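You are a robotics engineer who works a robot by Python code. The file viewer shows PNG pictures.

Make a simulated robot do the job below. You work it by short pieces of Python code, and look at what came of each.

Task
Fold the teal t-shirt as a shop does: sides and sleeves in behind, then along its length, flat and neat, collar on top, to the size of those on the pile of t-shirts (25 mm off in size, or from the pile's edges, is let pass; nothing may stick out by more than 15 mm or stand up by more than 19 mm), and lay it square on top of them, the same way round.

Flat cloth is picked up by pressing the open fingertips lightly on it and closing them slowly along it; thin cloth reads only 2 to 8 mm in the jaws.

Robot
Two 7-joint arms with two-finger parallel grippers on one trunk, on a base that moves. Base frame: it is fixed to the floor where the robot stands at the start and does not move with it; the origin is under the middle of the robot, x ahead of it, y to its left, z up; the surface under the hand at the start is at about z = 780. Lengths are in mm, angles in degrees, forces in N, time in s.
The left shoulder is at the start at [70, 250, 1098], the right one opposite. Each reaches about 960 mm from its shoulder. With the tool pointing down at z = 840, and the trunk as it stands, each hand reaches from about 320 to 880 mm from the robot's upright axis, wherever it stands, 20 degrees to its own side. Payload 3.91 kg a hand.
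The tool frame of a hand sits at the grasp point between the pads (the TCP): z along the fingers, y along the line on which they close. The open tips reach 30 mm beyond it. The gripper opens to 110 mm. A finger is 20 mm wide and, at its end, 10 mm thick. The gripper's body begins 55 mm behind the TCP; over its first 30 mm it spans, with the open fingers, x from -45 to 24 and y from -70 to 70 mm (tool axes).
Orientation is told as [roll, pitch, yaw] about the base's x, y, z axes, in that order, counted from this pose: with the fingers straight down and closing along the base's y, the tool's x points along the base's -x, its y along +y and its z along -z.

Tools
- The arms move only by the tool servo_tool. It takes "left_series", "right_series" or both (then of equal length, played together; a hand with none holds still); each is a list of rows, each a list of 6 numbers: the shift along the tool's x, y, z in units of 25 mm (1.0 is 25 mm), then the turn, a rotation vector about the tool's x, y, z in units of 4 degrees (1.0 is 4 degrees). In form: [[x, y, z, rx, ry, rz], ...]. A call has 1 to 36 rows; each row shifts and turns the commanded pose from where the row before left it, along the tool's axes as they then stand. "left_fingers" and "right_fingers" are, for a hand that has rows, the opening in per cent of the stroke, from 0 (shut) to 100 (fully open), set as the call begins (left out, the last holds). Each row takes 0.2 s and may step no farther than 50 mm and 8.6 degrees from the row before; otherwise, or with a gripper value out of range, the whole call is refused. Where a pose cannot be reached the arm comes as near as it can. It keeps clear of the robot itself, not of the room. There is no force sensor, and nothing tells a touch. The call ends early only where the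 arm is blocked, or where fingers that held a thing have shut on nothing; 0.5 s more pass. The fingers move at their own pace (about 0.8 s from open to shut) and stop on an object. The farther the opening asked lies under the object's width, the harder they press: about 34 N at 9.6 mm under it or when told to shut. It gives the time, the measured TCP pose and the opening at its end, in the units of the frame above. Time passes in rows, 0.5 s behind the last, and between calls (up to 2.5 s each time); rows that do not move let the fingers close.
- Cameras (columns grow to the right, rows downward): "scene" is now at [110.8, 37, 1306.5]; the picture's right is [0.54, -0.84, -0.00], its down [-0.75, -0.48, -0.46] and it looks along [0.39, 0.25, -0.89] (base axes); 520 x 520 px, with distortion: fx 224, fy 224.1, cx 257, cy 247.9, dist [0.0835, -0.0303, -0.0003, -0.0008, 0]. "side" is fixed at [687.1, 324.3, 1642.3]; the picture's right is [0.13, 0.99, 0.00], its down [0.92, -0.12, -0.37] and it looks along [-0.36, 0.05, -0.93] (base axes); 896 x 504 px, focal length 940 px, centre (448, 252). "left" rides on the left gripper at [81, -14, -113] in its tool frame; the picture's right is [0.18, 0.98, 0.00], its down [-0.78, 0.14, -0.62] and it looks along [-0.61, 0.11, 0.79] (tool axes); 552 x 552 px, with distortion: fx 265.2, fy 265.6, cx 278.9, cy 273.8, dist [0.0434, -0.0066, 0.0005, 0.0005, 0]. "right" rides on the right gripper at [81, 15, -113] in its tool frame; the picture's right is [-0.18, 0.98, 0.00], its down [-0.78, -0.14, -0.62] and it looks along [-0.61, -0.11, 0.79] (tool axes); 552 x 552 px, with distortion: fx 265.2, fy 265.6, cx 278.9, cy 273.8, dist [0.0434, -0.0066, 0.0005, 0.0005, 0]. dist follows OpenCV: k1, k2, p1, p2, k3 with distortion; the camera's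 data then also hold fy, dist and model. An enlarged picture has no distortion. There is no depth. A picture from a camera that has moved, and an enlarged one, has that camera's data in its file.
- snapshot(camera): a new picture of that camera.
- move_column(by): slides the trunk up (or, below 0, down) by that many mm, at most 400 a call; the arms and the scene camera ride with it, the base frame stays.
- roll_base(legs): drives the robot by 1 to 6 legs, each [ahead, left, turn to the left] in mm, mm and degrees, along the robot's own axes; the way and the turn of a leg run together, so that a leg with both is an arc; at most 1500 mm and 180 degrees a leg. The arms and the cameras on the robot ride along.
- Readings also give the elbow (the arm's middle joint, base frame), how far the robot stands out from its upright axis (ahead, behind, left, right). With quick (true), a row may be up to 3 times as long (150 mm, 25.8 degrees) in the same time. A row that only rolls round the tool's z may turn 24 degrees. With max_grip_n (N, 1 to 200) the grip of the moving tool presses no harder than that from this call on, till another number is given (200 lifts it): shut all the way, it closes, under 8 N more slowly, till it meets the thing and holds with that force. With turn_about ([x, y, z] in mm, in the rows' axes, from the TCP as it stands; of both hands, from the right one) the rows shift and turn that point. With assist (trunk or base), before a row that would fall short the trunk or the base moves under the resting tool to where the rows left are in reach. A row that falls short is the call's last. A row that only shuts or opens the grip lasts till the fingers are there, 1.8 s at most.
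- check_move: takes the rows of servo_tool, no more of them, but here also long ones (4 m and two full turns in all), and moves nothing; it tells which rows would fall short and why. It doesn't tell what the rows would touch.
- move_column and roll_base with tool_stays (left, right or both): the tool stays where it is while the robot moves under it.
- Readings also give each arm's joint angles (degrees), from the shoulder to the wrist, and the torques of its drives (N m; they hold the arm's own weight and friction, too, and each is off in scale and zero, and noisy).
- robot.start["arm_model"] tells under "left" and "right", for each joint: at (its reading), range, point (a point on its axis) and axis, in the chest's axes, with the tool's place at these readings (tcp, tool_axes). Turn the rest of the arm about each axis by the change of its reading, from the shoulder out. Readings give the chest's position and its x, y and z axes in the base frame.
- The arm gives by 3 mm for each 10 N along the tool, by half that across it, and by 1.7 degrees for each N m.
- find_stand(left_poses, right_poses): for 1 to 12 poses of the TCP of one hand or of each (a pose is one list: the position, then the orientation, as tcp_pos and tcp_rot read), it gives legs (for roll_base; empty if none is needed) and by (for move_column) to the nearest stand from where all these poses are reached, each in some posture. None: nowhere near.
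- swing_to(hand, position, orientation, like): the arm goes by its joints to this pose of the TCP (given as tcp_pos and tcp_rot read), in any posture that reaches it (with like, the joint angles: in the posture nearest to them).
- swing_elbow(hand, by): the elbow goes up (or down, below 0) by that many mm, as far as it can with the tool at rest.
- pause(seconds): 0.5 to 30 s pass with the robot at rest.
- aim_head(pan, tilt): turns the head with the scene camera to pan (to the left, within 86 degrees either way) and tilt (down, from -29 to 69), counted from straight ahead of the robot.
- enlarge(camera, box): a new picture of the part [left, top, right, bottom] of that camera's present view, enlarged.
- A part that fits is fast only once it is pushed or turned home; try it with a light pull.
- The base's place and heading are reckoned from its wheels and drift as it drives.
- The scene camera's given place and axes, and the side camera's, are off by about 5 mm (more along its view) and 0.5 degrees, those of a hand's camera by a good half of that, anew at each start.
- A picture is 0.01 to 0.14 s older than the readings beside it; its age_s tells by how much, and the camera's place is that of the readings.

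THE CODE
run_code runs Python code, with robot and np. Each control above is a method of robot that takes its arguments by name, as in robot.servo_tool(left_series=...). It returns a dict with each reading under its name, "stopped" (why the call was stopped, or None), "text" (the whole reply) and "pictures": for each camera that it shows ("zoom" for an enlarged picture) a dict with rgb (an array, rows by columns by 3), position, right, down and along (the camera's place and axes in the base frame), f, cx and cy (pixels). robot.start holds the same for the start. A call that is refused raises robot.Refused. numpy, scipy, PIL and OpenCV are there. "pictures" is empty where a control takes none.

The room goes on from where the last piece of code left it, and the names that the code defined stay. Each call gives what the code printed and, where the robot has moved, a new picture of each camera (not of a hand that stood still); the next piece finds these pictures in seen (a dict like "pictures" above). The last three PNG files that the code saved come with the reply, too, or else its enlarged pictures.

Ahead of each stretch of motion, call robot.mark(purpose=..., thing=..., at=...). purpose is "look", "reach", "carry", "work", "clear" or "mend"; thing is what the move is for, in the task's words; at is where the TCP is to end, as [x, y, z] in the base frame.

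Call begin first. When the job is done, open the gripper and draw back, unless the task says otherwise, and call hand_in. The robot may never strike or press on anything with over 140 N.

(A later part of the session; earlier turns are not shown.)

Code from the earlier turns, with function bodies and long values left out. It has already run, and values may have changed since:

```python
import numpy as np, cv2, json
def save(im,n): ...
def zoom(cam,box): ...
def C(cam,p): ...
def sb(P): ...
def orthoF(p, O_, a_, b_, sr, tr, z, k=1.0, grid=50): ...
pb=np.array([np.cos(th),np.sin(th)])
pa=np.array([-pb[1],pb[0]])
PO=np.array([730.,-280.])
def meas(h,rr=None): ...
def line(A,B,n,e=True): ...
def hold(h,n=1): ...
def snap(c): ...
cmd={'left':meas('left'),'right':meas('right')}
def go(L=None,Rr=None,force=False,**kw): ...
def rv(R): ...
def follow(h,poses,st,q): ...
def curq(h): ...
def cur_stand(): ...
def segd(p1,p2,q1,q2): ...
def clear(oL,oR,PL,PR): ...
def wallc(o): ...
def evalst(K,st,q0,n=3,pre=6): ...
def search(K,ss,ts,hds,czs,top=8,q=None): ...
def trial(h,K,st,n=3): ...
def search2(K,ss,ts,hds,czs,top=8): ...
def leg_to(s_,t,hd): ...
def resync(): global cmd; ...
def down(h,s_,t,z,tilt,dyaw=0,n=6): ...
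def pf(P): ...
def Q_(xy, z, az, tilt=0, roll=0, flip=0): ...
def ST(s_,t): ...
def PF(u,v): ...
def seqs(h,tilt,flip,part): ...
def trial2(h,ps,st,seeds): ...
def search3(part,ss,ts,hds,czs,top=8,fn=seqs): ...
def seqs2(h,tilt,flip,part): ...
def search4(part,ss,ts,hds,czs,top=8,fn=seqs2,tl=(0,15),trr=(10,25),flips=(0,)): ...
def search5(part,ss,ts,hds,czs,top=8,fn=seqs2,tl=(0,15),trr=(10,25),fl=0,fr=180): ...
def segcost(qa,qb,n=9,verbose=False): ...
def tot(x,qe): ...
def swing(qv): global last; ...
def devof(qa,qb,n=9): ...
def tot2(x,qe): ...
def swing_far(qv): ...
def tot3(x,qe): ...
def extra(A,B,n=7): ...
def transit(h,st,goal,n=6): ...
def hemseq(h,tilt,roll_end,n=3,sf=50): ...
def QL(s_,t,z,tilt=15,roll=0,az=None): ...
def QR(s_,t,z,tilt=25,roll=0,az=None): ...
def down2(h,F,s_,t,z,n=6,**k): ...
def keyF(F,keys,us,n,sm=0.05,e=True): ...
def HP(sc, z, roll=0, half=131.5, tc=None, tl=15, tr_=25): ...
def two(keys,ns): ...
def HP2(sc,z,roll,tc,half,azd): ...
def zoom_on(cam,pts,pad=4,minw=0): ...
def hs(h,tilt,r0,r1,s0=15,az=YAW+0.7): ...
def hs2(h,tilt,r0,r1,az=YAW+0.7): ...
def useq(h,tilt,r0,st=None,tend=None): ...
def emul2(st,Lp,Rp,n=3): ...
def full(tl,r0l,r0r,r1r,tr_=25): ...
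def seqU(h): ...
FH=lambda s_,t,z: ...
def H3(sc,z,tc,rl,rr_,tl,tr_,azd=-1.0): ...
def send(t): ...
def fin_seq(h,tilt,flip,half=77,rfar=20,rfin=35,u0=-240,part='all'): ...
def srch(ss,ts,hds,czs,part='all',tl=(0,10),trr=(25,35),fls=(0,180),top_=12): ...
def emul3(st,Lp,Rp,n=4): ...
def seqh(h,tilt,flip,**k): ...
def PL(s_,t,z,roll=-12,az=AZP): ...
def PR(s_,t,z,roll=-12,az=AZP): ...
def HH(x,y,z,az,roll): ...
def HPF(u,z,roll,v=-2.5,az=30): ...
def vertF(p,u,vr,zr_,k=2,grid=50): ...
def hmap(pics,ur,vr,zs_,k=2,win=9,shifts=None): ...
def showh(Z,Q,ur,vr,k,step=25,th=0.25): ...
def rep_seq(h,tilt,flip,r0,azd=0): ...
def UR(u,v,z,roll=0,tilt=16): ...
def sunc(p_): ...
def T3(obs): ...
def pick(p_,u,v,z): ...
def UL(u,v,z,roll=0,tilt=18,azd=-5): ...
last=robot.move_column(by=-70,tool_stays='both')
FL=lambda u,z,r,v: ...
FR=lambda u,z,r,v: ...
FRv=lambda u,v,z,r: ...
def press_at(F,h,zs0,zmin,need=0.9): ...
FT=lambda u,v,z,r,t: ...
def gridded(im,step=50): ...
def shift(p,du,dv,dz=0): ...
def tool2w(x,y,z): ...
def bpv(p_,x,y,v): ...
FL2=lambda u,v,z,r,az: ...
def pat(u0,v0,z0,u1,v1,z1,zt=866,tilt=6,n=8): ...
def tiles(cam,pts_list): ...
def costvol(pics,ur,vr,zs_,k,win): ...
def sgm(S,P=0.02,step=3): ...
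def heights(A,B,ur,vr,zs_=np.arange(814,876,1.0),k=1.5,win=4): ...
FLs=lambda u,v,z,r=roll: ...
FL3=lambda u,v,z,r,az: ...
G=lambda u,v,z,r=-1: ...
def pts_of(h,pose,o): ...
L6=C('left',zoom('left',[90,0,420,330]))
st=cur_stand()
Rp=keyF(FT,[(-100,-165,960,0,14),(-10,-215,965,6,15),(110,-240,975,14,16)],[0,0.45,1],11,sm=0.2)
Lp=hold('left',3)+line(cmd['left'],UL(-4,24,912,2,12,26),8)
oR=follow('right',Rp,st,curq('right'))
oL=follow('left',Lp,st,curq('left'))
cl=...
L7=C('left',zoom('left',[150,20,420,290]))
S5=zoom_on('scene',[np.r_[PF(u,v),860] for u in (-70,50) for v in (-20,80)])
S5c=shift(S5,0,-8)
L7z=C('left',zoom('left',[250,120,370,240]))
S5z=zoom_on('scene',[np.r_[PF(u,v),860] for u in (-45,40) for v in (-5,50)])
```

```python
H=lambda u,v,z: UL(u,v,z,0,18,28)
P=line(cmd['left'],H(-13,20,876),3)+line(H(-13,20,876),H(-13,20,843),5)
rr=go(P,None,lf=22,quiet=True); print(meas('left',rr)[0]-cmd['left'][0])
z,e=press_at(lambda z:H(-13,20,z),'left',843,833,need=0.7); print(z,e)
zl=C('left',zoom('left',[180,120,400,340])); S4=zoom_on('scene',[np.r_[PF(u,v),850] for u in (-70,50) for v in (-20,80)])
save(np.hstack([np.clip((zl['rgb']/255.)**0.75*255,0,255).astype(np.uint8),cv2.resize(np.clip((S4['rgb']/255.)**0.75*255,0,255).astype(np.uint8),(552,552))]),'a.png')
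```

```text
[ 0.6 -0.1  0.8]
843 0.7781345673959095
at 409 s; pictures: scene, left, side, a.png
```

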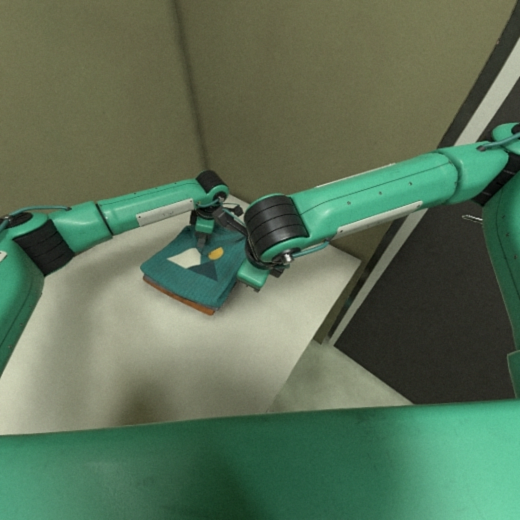

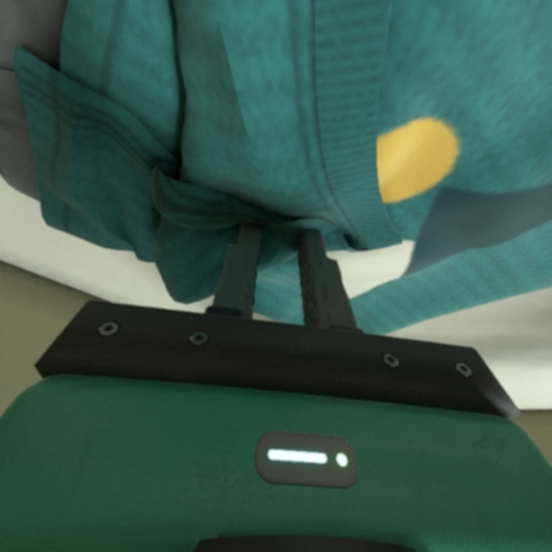

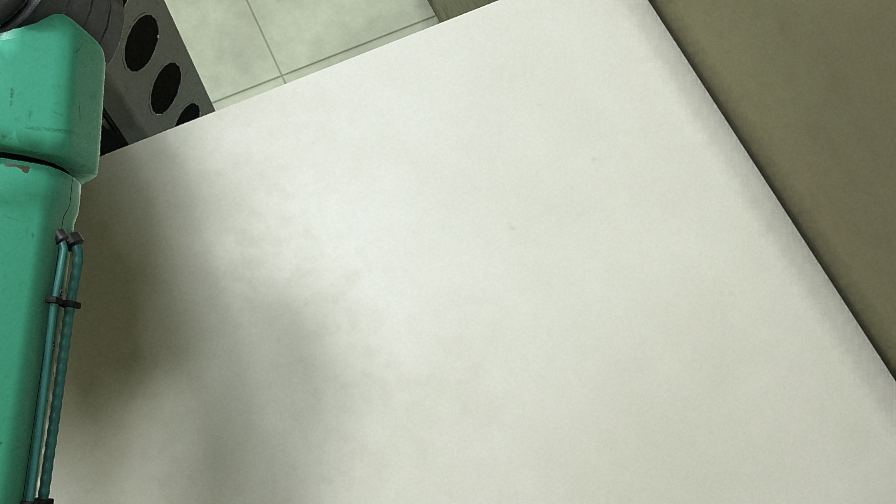

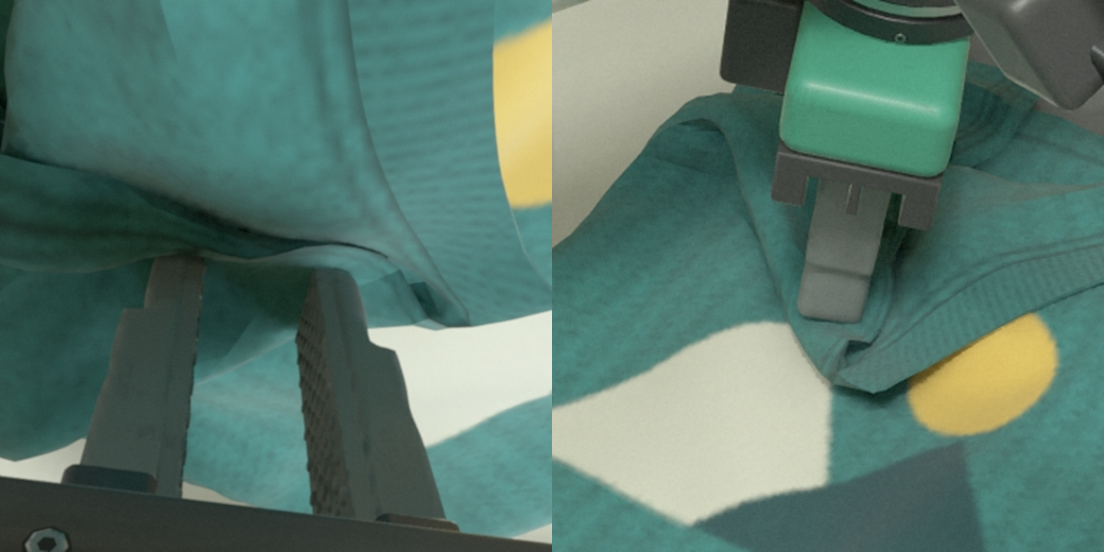

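```python
rr=go([H(-13,20,840.5)],None,quiet=True); print(meas('left',rr)[0]-cmd['left'][0])
rr=go([H(-13,20,840.5)]*7,None,lf=0,max_grip_n=20,quiet=True); print(rr['left_grip_width'],meas('left',rr)[0]-cmd['left'][0])
if rr['left_grip_width']>0.8:
    rr=go(line(cmd['left'],UL(-22,32,892,2,18,24),5),None,max_grip_n=200)
zl=C('left',zoom('left',[130,70,450,390])); S4=zoom_on('scene',[np.r_[PF(u,v),860] for u in (-100,60) for v in (-40,120)])
save(np.hstack([np.clip((zl['rgb']/255.)**0.75*255,0,255).astype(np.uint8),cv2.resize(np.clip((S4['rgb']/255.)**0.75*255,0,255).astype(np.uint8),(552,552))]),'a.png')
```

```text
[ 0.6 -0.3  0.6]
0.0 [ 1.  -0.4  0.3]
at 413 s; pictures: scene, left, side, a.png
```

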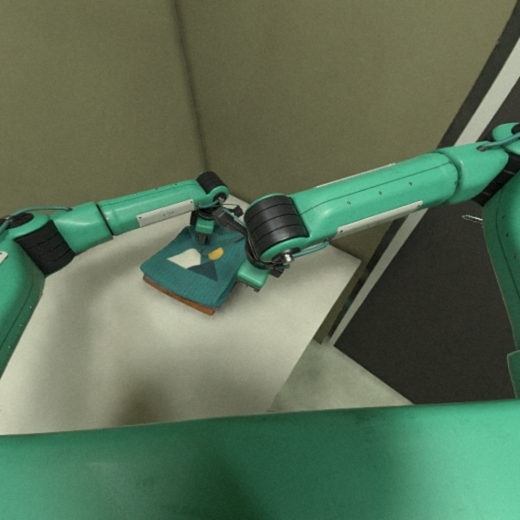

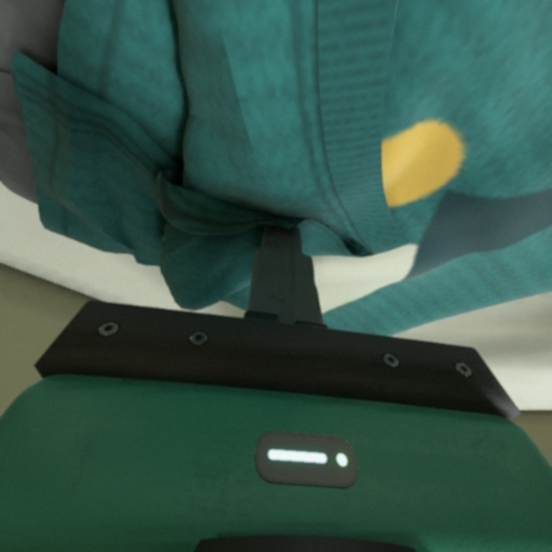

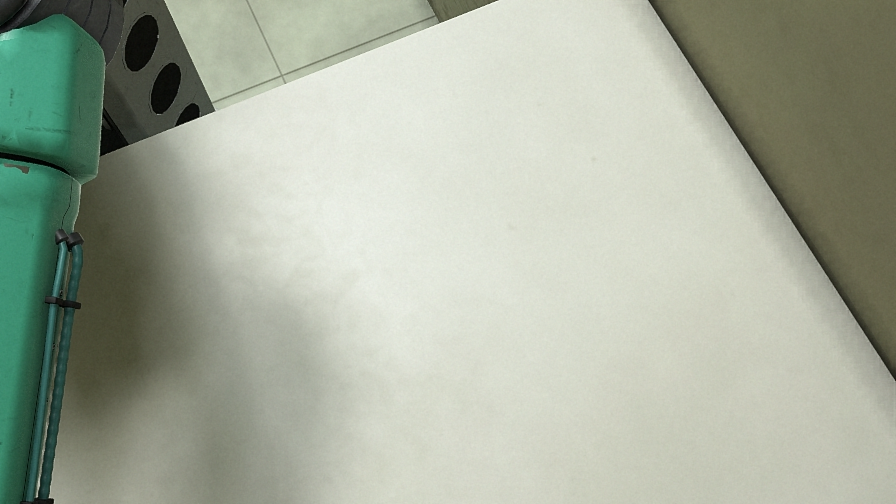

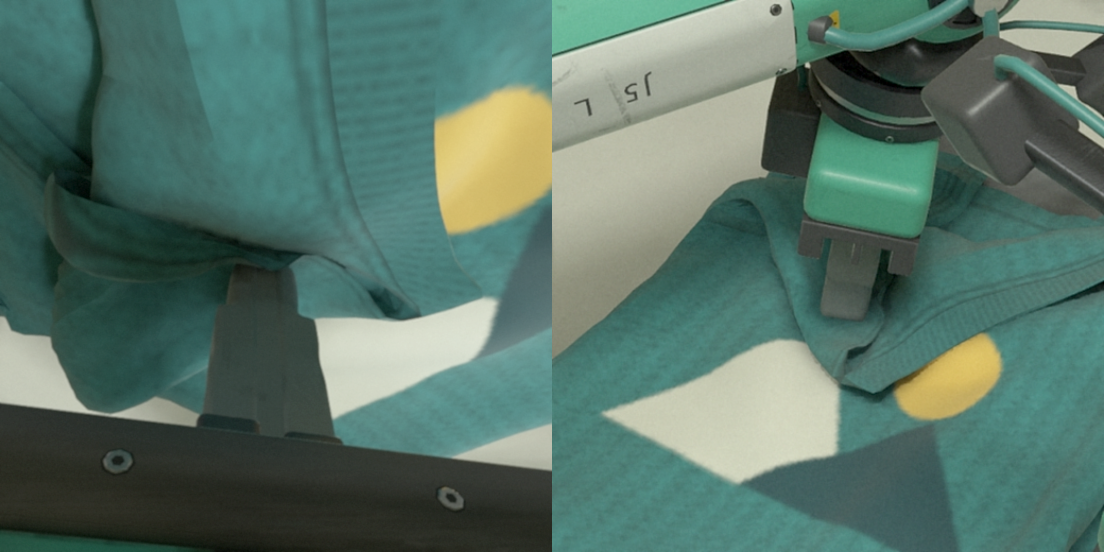

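```python
go([H(-13,20,844),H(-13,20,844),H(-13,20,840),H(-13,20,836)],None,lf=26,quiet=True); print(meas('left',last)[0]-cmd['left'][0])
z=836
while (meas('left',last)[0]-cmd['left'][0])[2]<1.7 and z>826:
    z-=2; go([H(-13,20,z)],None,quiet=True); print(z,meas('left',last)[0]-cmd['left'][0])
zl0=C('left',zoom('left',[180,120,400,340]))
rr=go([H(-13,20,z)]*7,None,lf=0,max_grip_n=20,quiet=True); print(rr['left_grip_width'],meas('left',rr)[0]-cmd['left'][0])
if rr['left_grip_width']>0.8:
    rr=go(line(cmd['left'],UL(-22,32,892,2,18,24),5),None,max_grip_n=200)
zl=C('left',zoom('left',[130,70,450,390])); S4=zoom_on('scene',[np.r_[PF(u,v),860] for u in (-100,60) for v in (-40,120)])
gm=lambda im:cv2.resize(np.clip((im/255.)**0.75*255,0,255).astype(np.uint8),(552,552))
save(np.hstack([gm(zl0['rgb']),gm(zl['rgb']),gm(S4['rgb'])]),'a.png')
```

```text
[0.6 0.1 1.6]
834 [0.4 0.2 2.3]
0.0 [0.9 0.1 1.4]
at 424 s; pictures: scene, left, side, a.png
```

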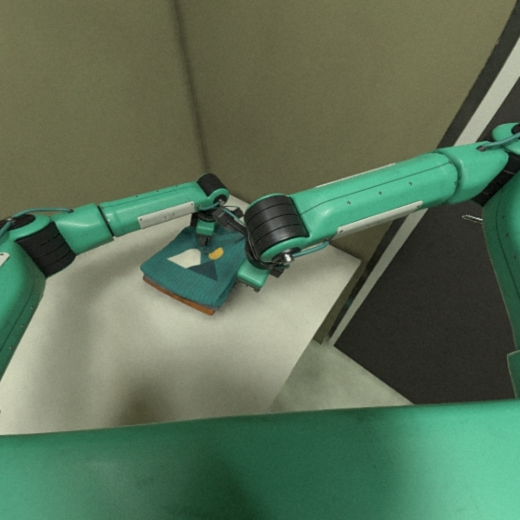

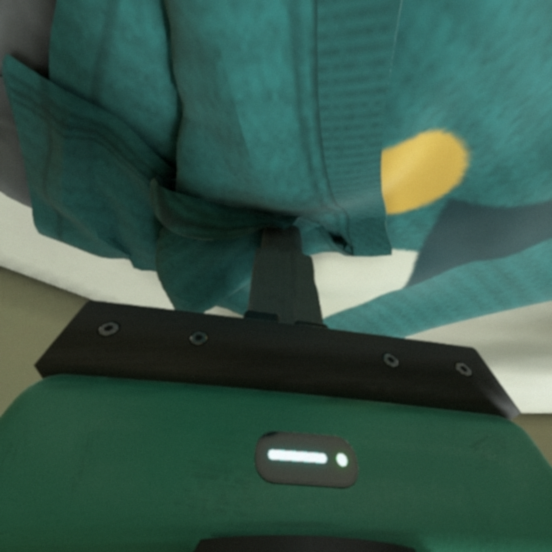

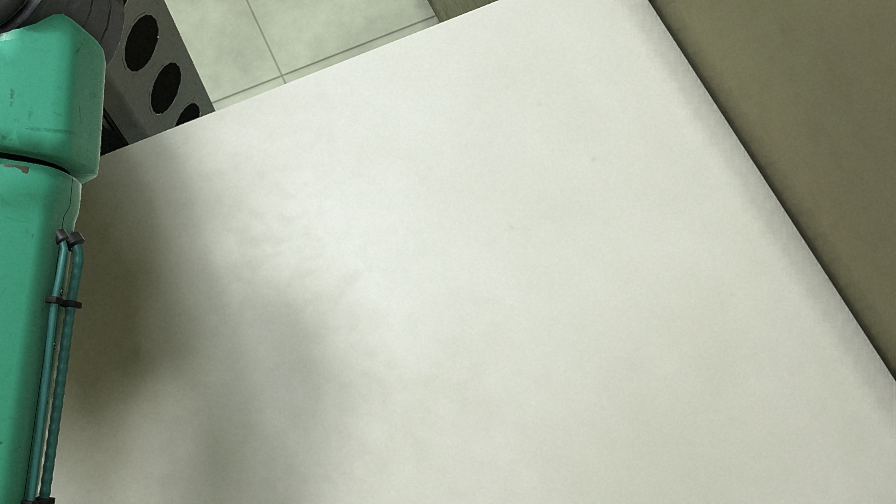

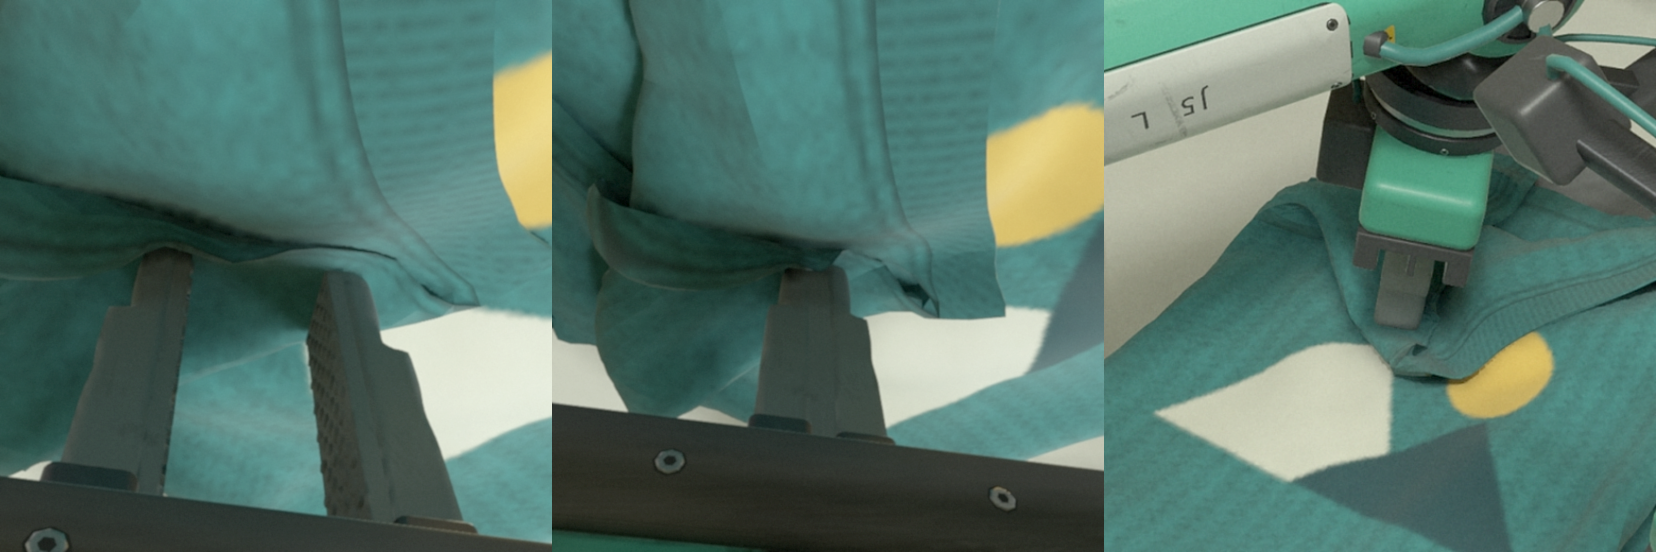

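```python
H2=lambda u,v,z,r: UL(u,v,z,r,14,28)
go([H(-13,20,835)]*2,None,lf=26,quiet=True)
go([H2(-14,21,846,-3),H2(-17,24,850,-7),H2(-18,25,842,-7),H2(-18,25,836,-7)],None,lf=34,quiet=True); print(meas('left',last)[0]-cmd['left'][0])
z=836
while (meas('left',last)[0]-cmd['left'][0])[2]<3.2 and z>826:
    z-=2; go([H2(-18,25,z,-7)],None,quiet=True); print(z,meas('left',last)[0]-cmd['left'][0],last['left_tcp_rot'],last['left_joint torques'])
zl0=C('left',zoom('left',[170,110,410,350])); S4=zoom_on('scene',[np.r_[PF(u,v),850] for u in (-80,50) for v in (-20,90)])
save(np.hstack([gm(zl0['rgb']),gm(S4['rgb'])]),'a.png')
```

```text
[-0.  -0.2  2.2]
834 [-0.1 -0.3  3.1] [6.8, -13.9, 56.2] [21.01, 2.45, 6.37, -0.47, -0.18, -0.83, -0.06]
832 [-0.1 -0.2  4.4] [6.7, -13.9, 56.2] [19.5, 3.07, 5.6, -0.95, -0.23, -0.89, -0.15]
at 427 s; pictures: scene, left, side, a.png
```

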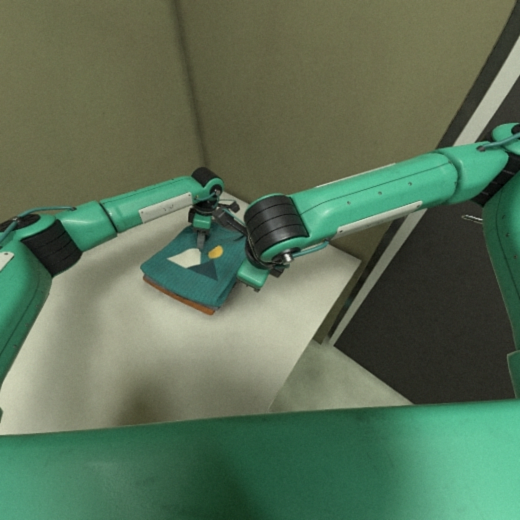

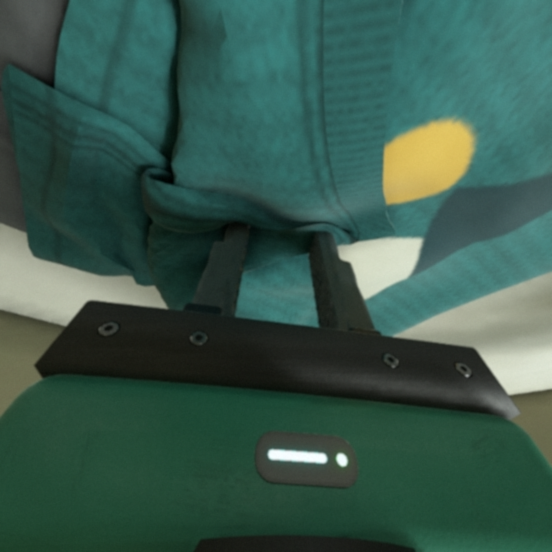

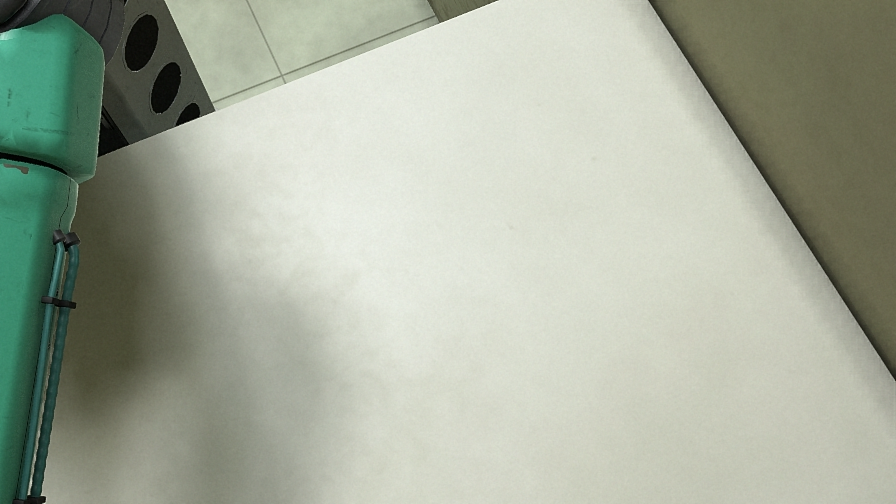

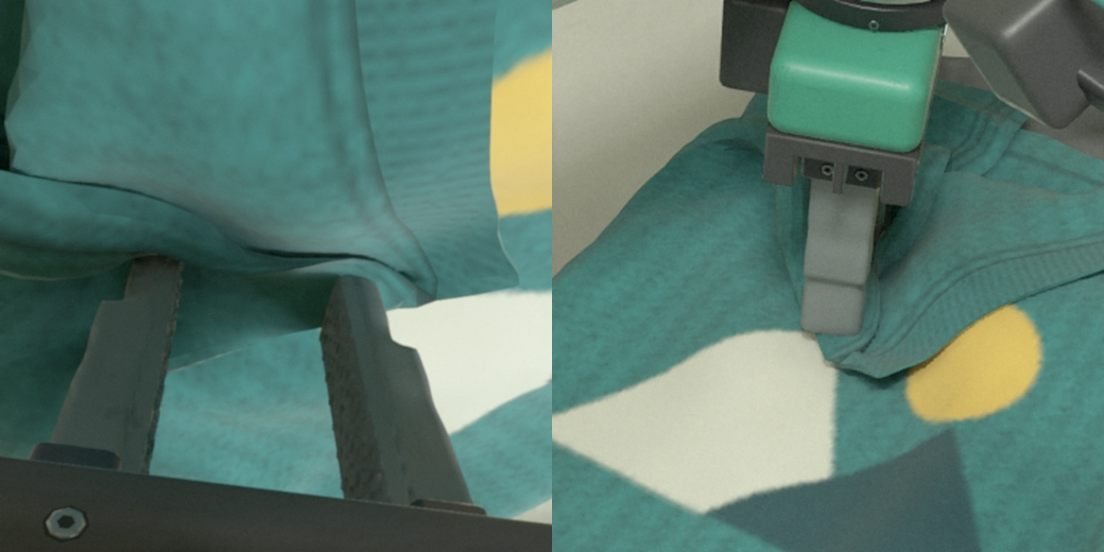

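```python
rr=go([H2(-18,25,832,-7)]*8,None,lf=0,max_grip_n=25,quiet=True); print(rr['left_grip_width'],meas('left',rr)[0]-cmd['left'][0])
if rr['left_grip_width']>0.8:
    rr=go(line(cmd['left'],UL(-24,34,890,0,16,26),5),None,max_grip_n=200)
zl=C('left',zoom('left',[130,70,450,390])); S4=zoom_on('scene',[np.r_[PF(u,v),860] for u in (-100,60) for v in (-40,120)])
save(np.hstack([gm(zl['rgb']),gm(S4['rgb'])]),'a.png')
```

```text
3.4 [ 1.2 -1.   3.2]
t 431.4 stopped None chest [115.7, -69.4, 1163.1] base [112.5, -67.3, -30.4]
left tcp [ 772.8 -282.2  922.6] [0.1, -16.0, 55.9] w 2.7 edge s,t,z [-241.7   64.8] 891.0 err [0.6 0.5 1. ]
    q [81.7, 22.8, -85.0, 78.0, -108.2, 102.3, -40.0] tq [24.58, 2.17, 8.16, -0.48, -0.15, 0.16, -0.03] elb [688.0, 44.1, 1111.2]
right tcp [ 464.7 -297.2 1006.6] [14.8, 15.5, -146.3] w 27.9 edge s,t,z [-172.2 -232.6] 976.0 err [0.2 0.2 0.9]
    q [97.5, 25.3, -92.8, 132.2, -106.2, 85.1, 46.3] tq [22.59, 0.83, 3.61, -2.47, -0.34, 0.29, -0.11] elb [286.1, -634.9, 1211.0]
at 432 s; pictures: scene, left, side, a.png
```

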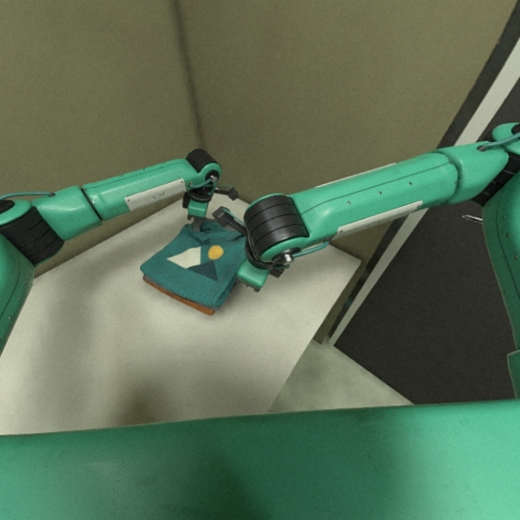

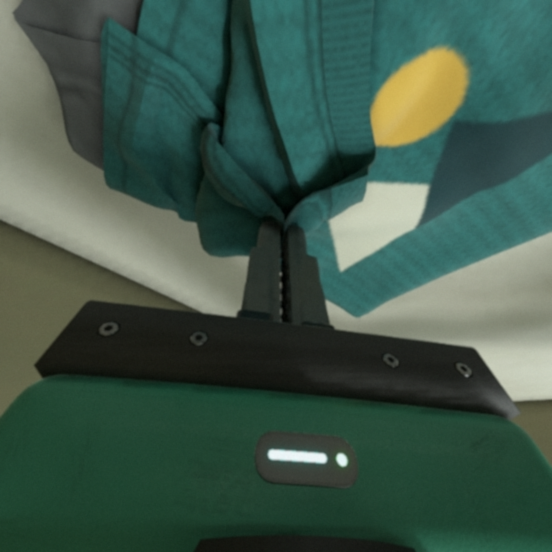

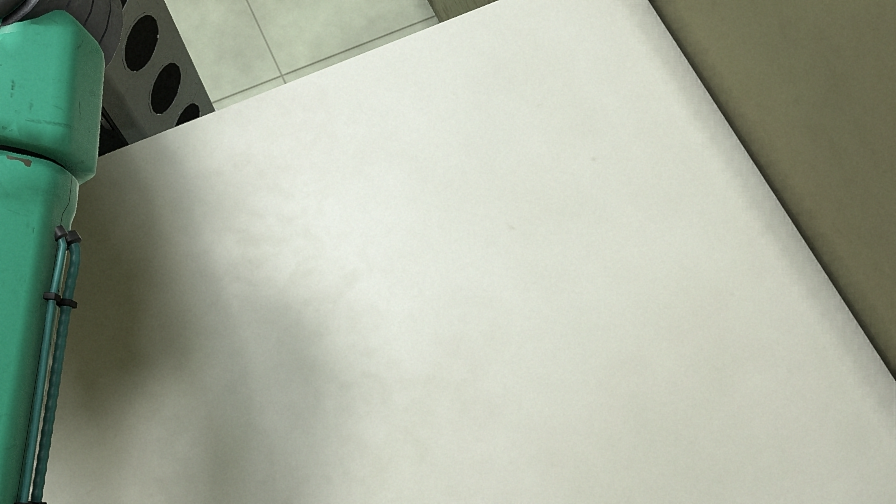

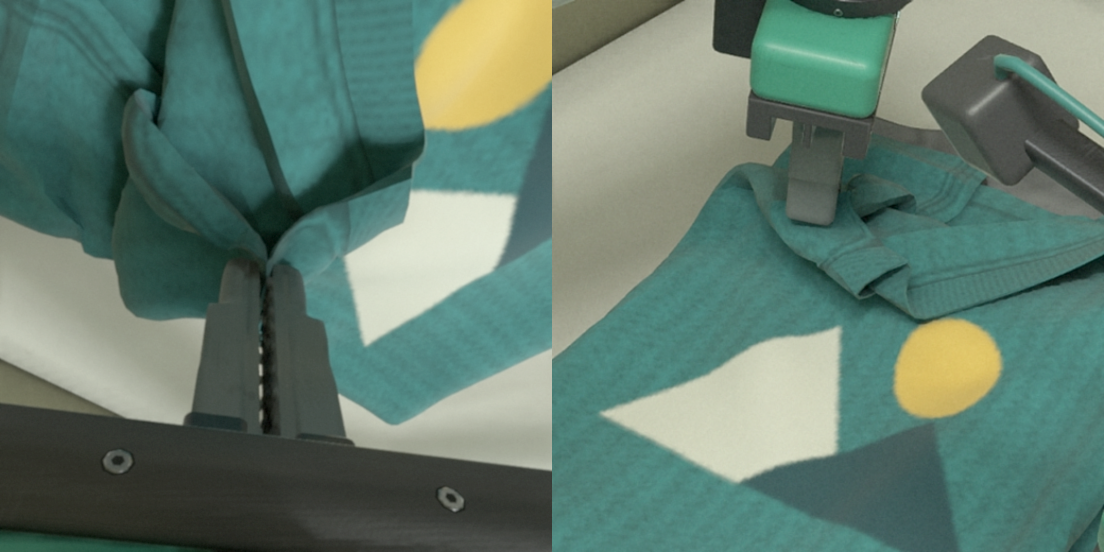

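```python
def TC(u,v,z,roll,tilt,azd,phi):
    R=Q_(PF(0,0),800,30+azd,tilt,roll,phi)[1]
    return (np.r_[PF(u,v),z]-R@np.array([0,0,30.]),R)
p,R=cmd['left']; E=p+R@np.array([0,0,30.]); u0,v0=pf(E); print(u0,v0,E[2])
keys=[(u0,v0,E[2],0,16,26,0),(-52,76,936,2,15,14,-28),(-116,116,892,4,13,0,-60),(-143,130,856,5,12,-5,-76)]
Lp=keyF(TC,keys,[0,0.36,0.78,1],14,sm=0.1)
ext=line(Lp[-1],TC(-152,132,830,4,12,-6,-77),3)+line(TC(-152,132,830,4,12,-6,-77),TC(-152,152,830,4,16,-6,-77),3)
print(go(Lp+ext,None,check=True))
oL=follow('left',Lp+ext,cur_stand(),curq('left')); print([round(wallc([x])) for x in oL],np.round(oL[-1][0]))
for pose in (Lp[-1],ext[2],ext[-1]):
    cam=pose[0]+pose[1]@np.array([81,-14,-113.]); print(np.round(pf(cam)),np.round(sb(cam)),round(cam[2]))
```

```text
-19.786106079871058 42.63976289244805 892.75637355817
every row is in reach
[225, 225, 224, 224, 224, 222, 216, 209, 203, 197, 192, 187, 184, 181, 178, 173, 170, 170, 171, 172] [  78.    8.  -81.   33. -118.   78.  -20.]
[-209.   88.] [-410.  158.] 1001
[-220.   90.] [-421.  163.] 974
[-219.  101.] [-418.  173.] 972
at 432 s; pictures: scene, side
```

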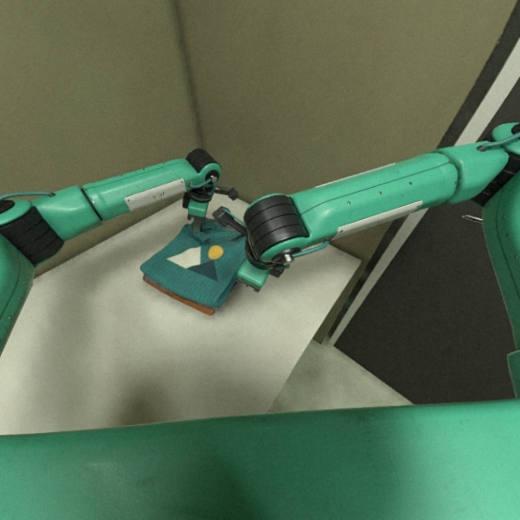

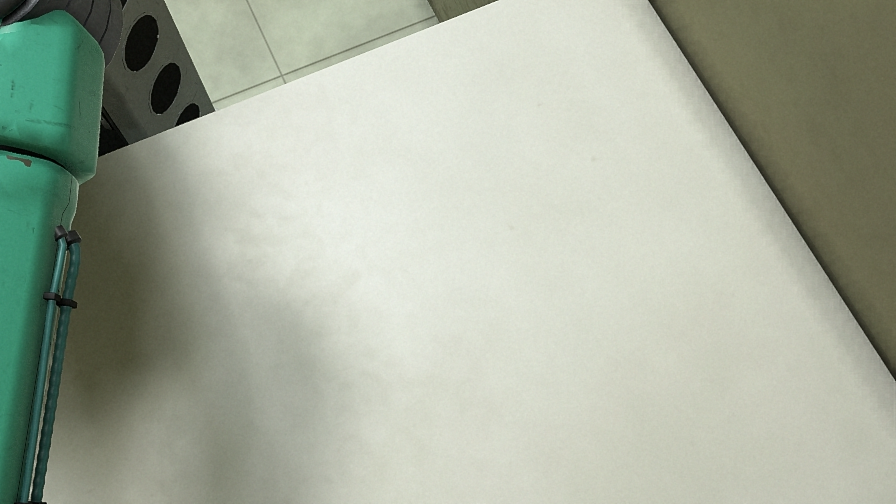

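```python
keys=[(u0,v0,E[2],0,16,26,0),(-50,76,936,2,15,14,-28),(-108,114,894,4,13,0,-60),(-132,126,860,5,12,-5,-76)]
Lp=keyF(TC,keys,[0,0.36,0.78,1],14,sm=0.1)
robot.mark(purpose='work',thing='teal t-shirt (far shoulder laid square)',at=[float(x) for x in TC(-138,128,832,4,12,-6,-77)[0]])
rr=go(Lp,None)
zl=C('left',zoom('left',[60,0,500,440])); S4=zoom_on('scene',[np.r_[PF(u,v),845] for u in (-200,0) for v in (-60,160)])
save(np.hstack([gm(zl['rgb']),gm(S4['rgb'])]),'a.png')
```

```text
t 435.0 stopped None chest [115.6, -69.5, 1163.5] base [112.5, -67.3, -30.4]
left tcp [ 898.5 -331.6  889.6] [-13.0, 2.1, 101.1] w 2.7 edge s,t,z [-319.7  178.8] 860.1 err [0.1 0.  0.4]
    q [78.7, 15.1, -79.2, 50.0, -115.6, 83.5, -13.6] tq [28.22, 3.71, 6.82, 0.23, -0.28, -0.36, -0.06] elb [673.0, -6.0, 1089.8]
right tcp [ 464.6 -297.1 1006.6] [14.8, 15.5, -146.3] w 27.9 edge s,t,z [-172.1 -232.6] 976.0 err [0.1 0.3 0.9]
    q [97.5, 25.3, -92.8, 132.3, -106.3, 85.1, 46.4] tq [22.79, 1.04, 3.55, -2.69, -0.35, 0.26, -0.13] elb [286.1, -634.9, 1211.0]
at 435 s; pictures: scene, left, side, a.png
```

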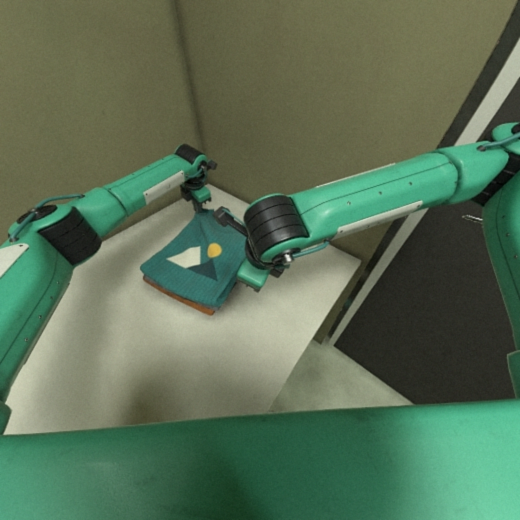

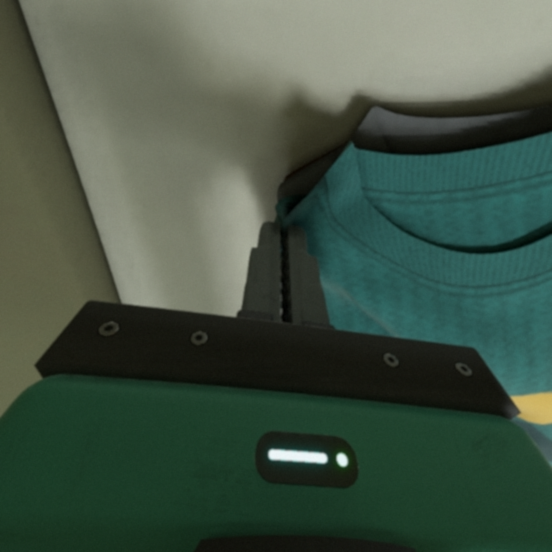

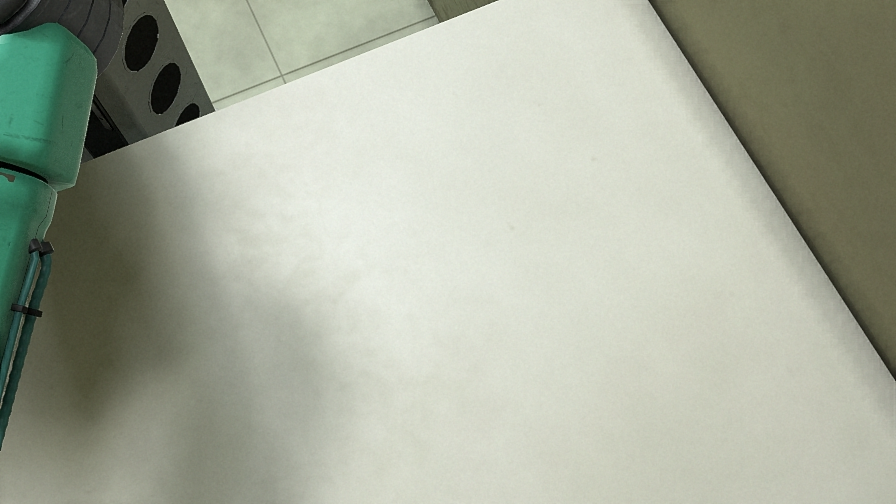

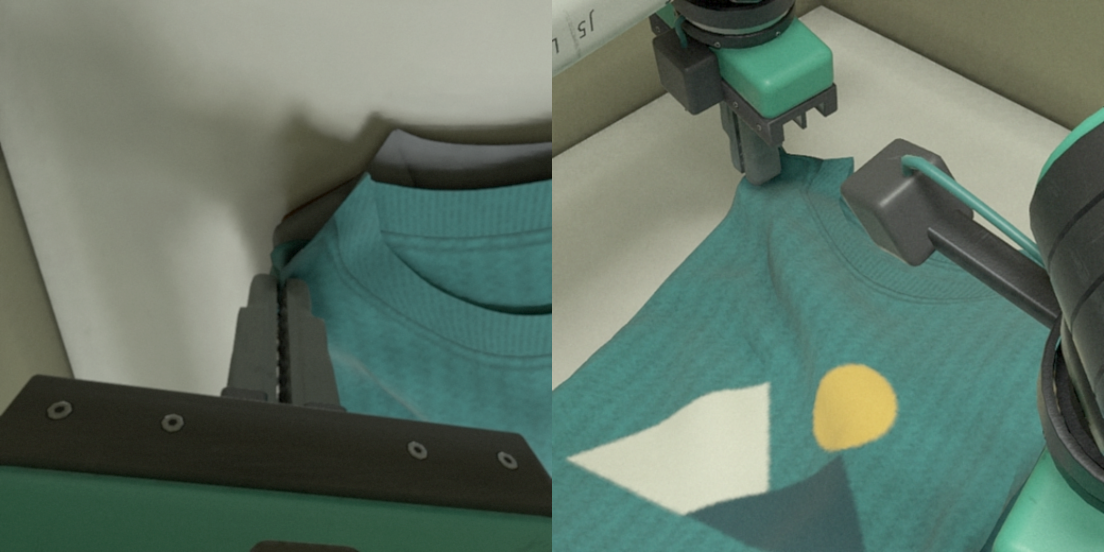

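```python
L8=C('left',snap('left')); R8=C('right',snap('right'))
z2b=zoom_on('scene',[np.r_[PF(u,v),830] for u in (-220,210) for v in (-170,170)])
save(np.hstack([orthoF(L8,PO,pa,pb,(-210,-40),(-60,170),835,3,20)]),'a.png')
save(orthoF(R8,PO,pa,pb,(-210,200),(-170,-50),830,2.6,20),'b.png')
save(orthoF(z2b,PO,pa,pb,(-230,220),(-190,190),838,2.2,20),'c.png'); print(pf(L8['position']),L8['position'][2])
```

```text
[-198.4   85.5] 1005.10212
at 435 s; pictures: a.png, b.png, c.png
```

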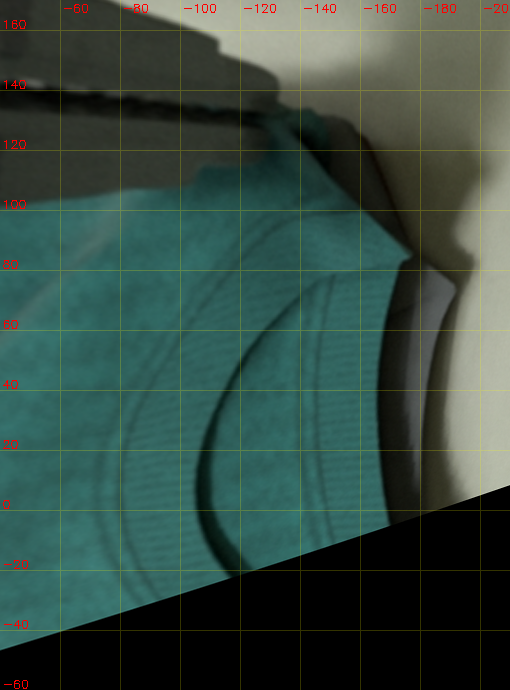

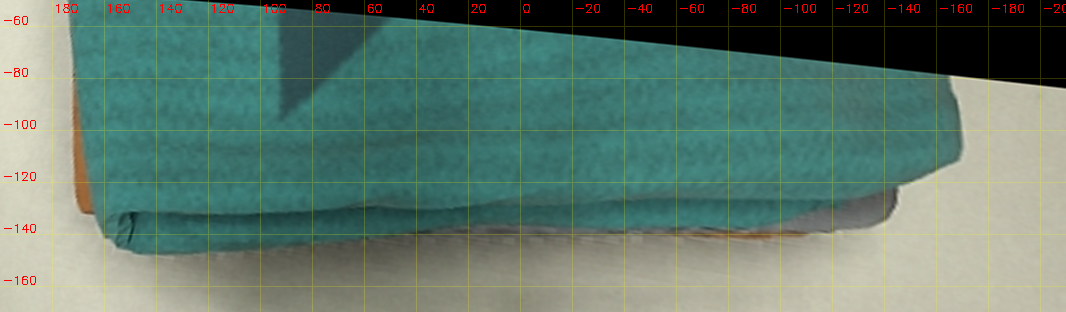

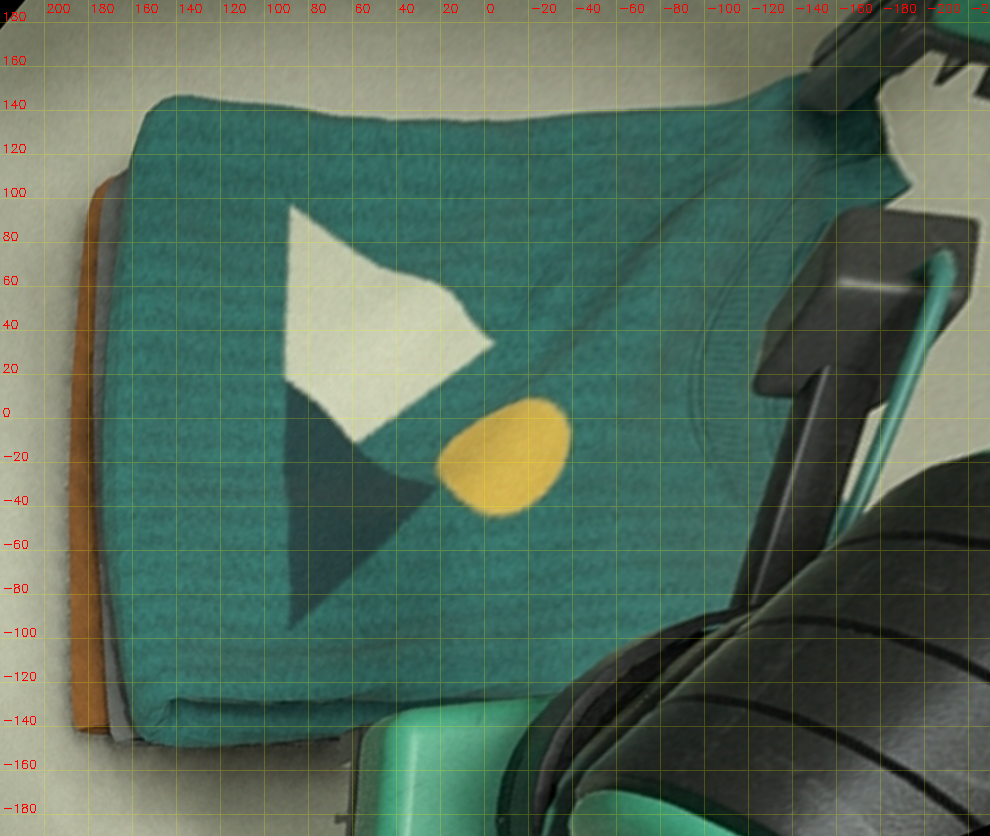

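```python
P=keyF(TC,[(-132,126,860,5,12,-5,-76),(-141,123,846,4,12,-6,-77),(-145,120,833,4,12,-6,-77)],[0,0.55,1],5,sm=0.15)
rr=go(P,None,quiet=True); print(meas('left',rr)[0]-cmd['left'][0])
zl=C('left',zoom('left',[170,70,450,350]))
robot.mark(purpose='clear',thing='teal t-shirt (far shoulder)',at=[float(x) for x in TC(-60,170,985,10,16,-4,-20)[0]])
P=line(cmd['left'],TC(-145,131,834,4,13,-6,-77),2,False)+line(TC(-145,131,834,4,13,-6,-77),TC(-145,143,835,4,14,-6,-77),2,False)
go(P,None,lf=20,quiet=True)
P=keyF(TC,[(-145,143,835,4,14,-6,-77),(-143,147,868,4,14,-6,-75),(-105,140,965,8,14,-4,-70)],[0,0.27,1],8,sm=0.1)
rr=go(P,None)
L9=C('left',snap('left')); S4=zoom_on('scene',[np.r_[PF(u,v),845] for u in (-200,100) for v in (-60,160)])
save(np.hstack([gm(zl['rgb']),gm(S4['rgb'])]),'a.png')
save(orthoF(L9,PO,pa,pb,(-210,40),(-60,170),835,3,20),'b.png')
```

```text
[ 0.9 -0.3  0.1]
t 440.4 stopped None chest [115.7, -69.6, 1160.5] base [112.5, -67.3, -30.4]
left tcp [ 895.3 -299.6  994.7] [-15.7, 2.9, 96.4] w 21.8 edge s,t,z [-286.8  187.3] 965.4 err [-0.1  0.9  0.9]
    q [85.2, 22.8, -77.0, 63.0, -113.7, 90.9, -14.9] tq [26.84, 2.62, 7.85, 0.0, -0.29, -0.37, -0.07] elb [691.0, 43.1, 1134.0]
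right tcp [ 464.9 -297.2 1006.2] [14.8, 15.5, -146.3] w 27.9 edge s,t,z [-172.3 -232.4] 975.6 err [0.4 0.2 0.5]
    q [97.8, 25.4, -92.6, 132.2, -105.8, 85.2, 46.3] tq [23.29, 0.62, 3.65, -2.72, -0.37, 0.33, -0.07] elb [285.0, -635.1, 1210.0]
at 440 s; pictures: scene, left, side, a.png, b.png
```

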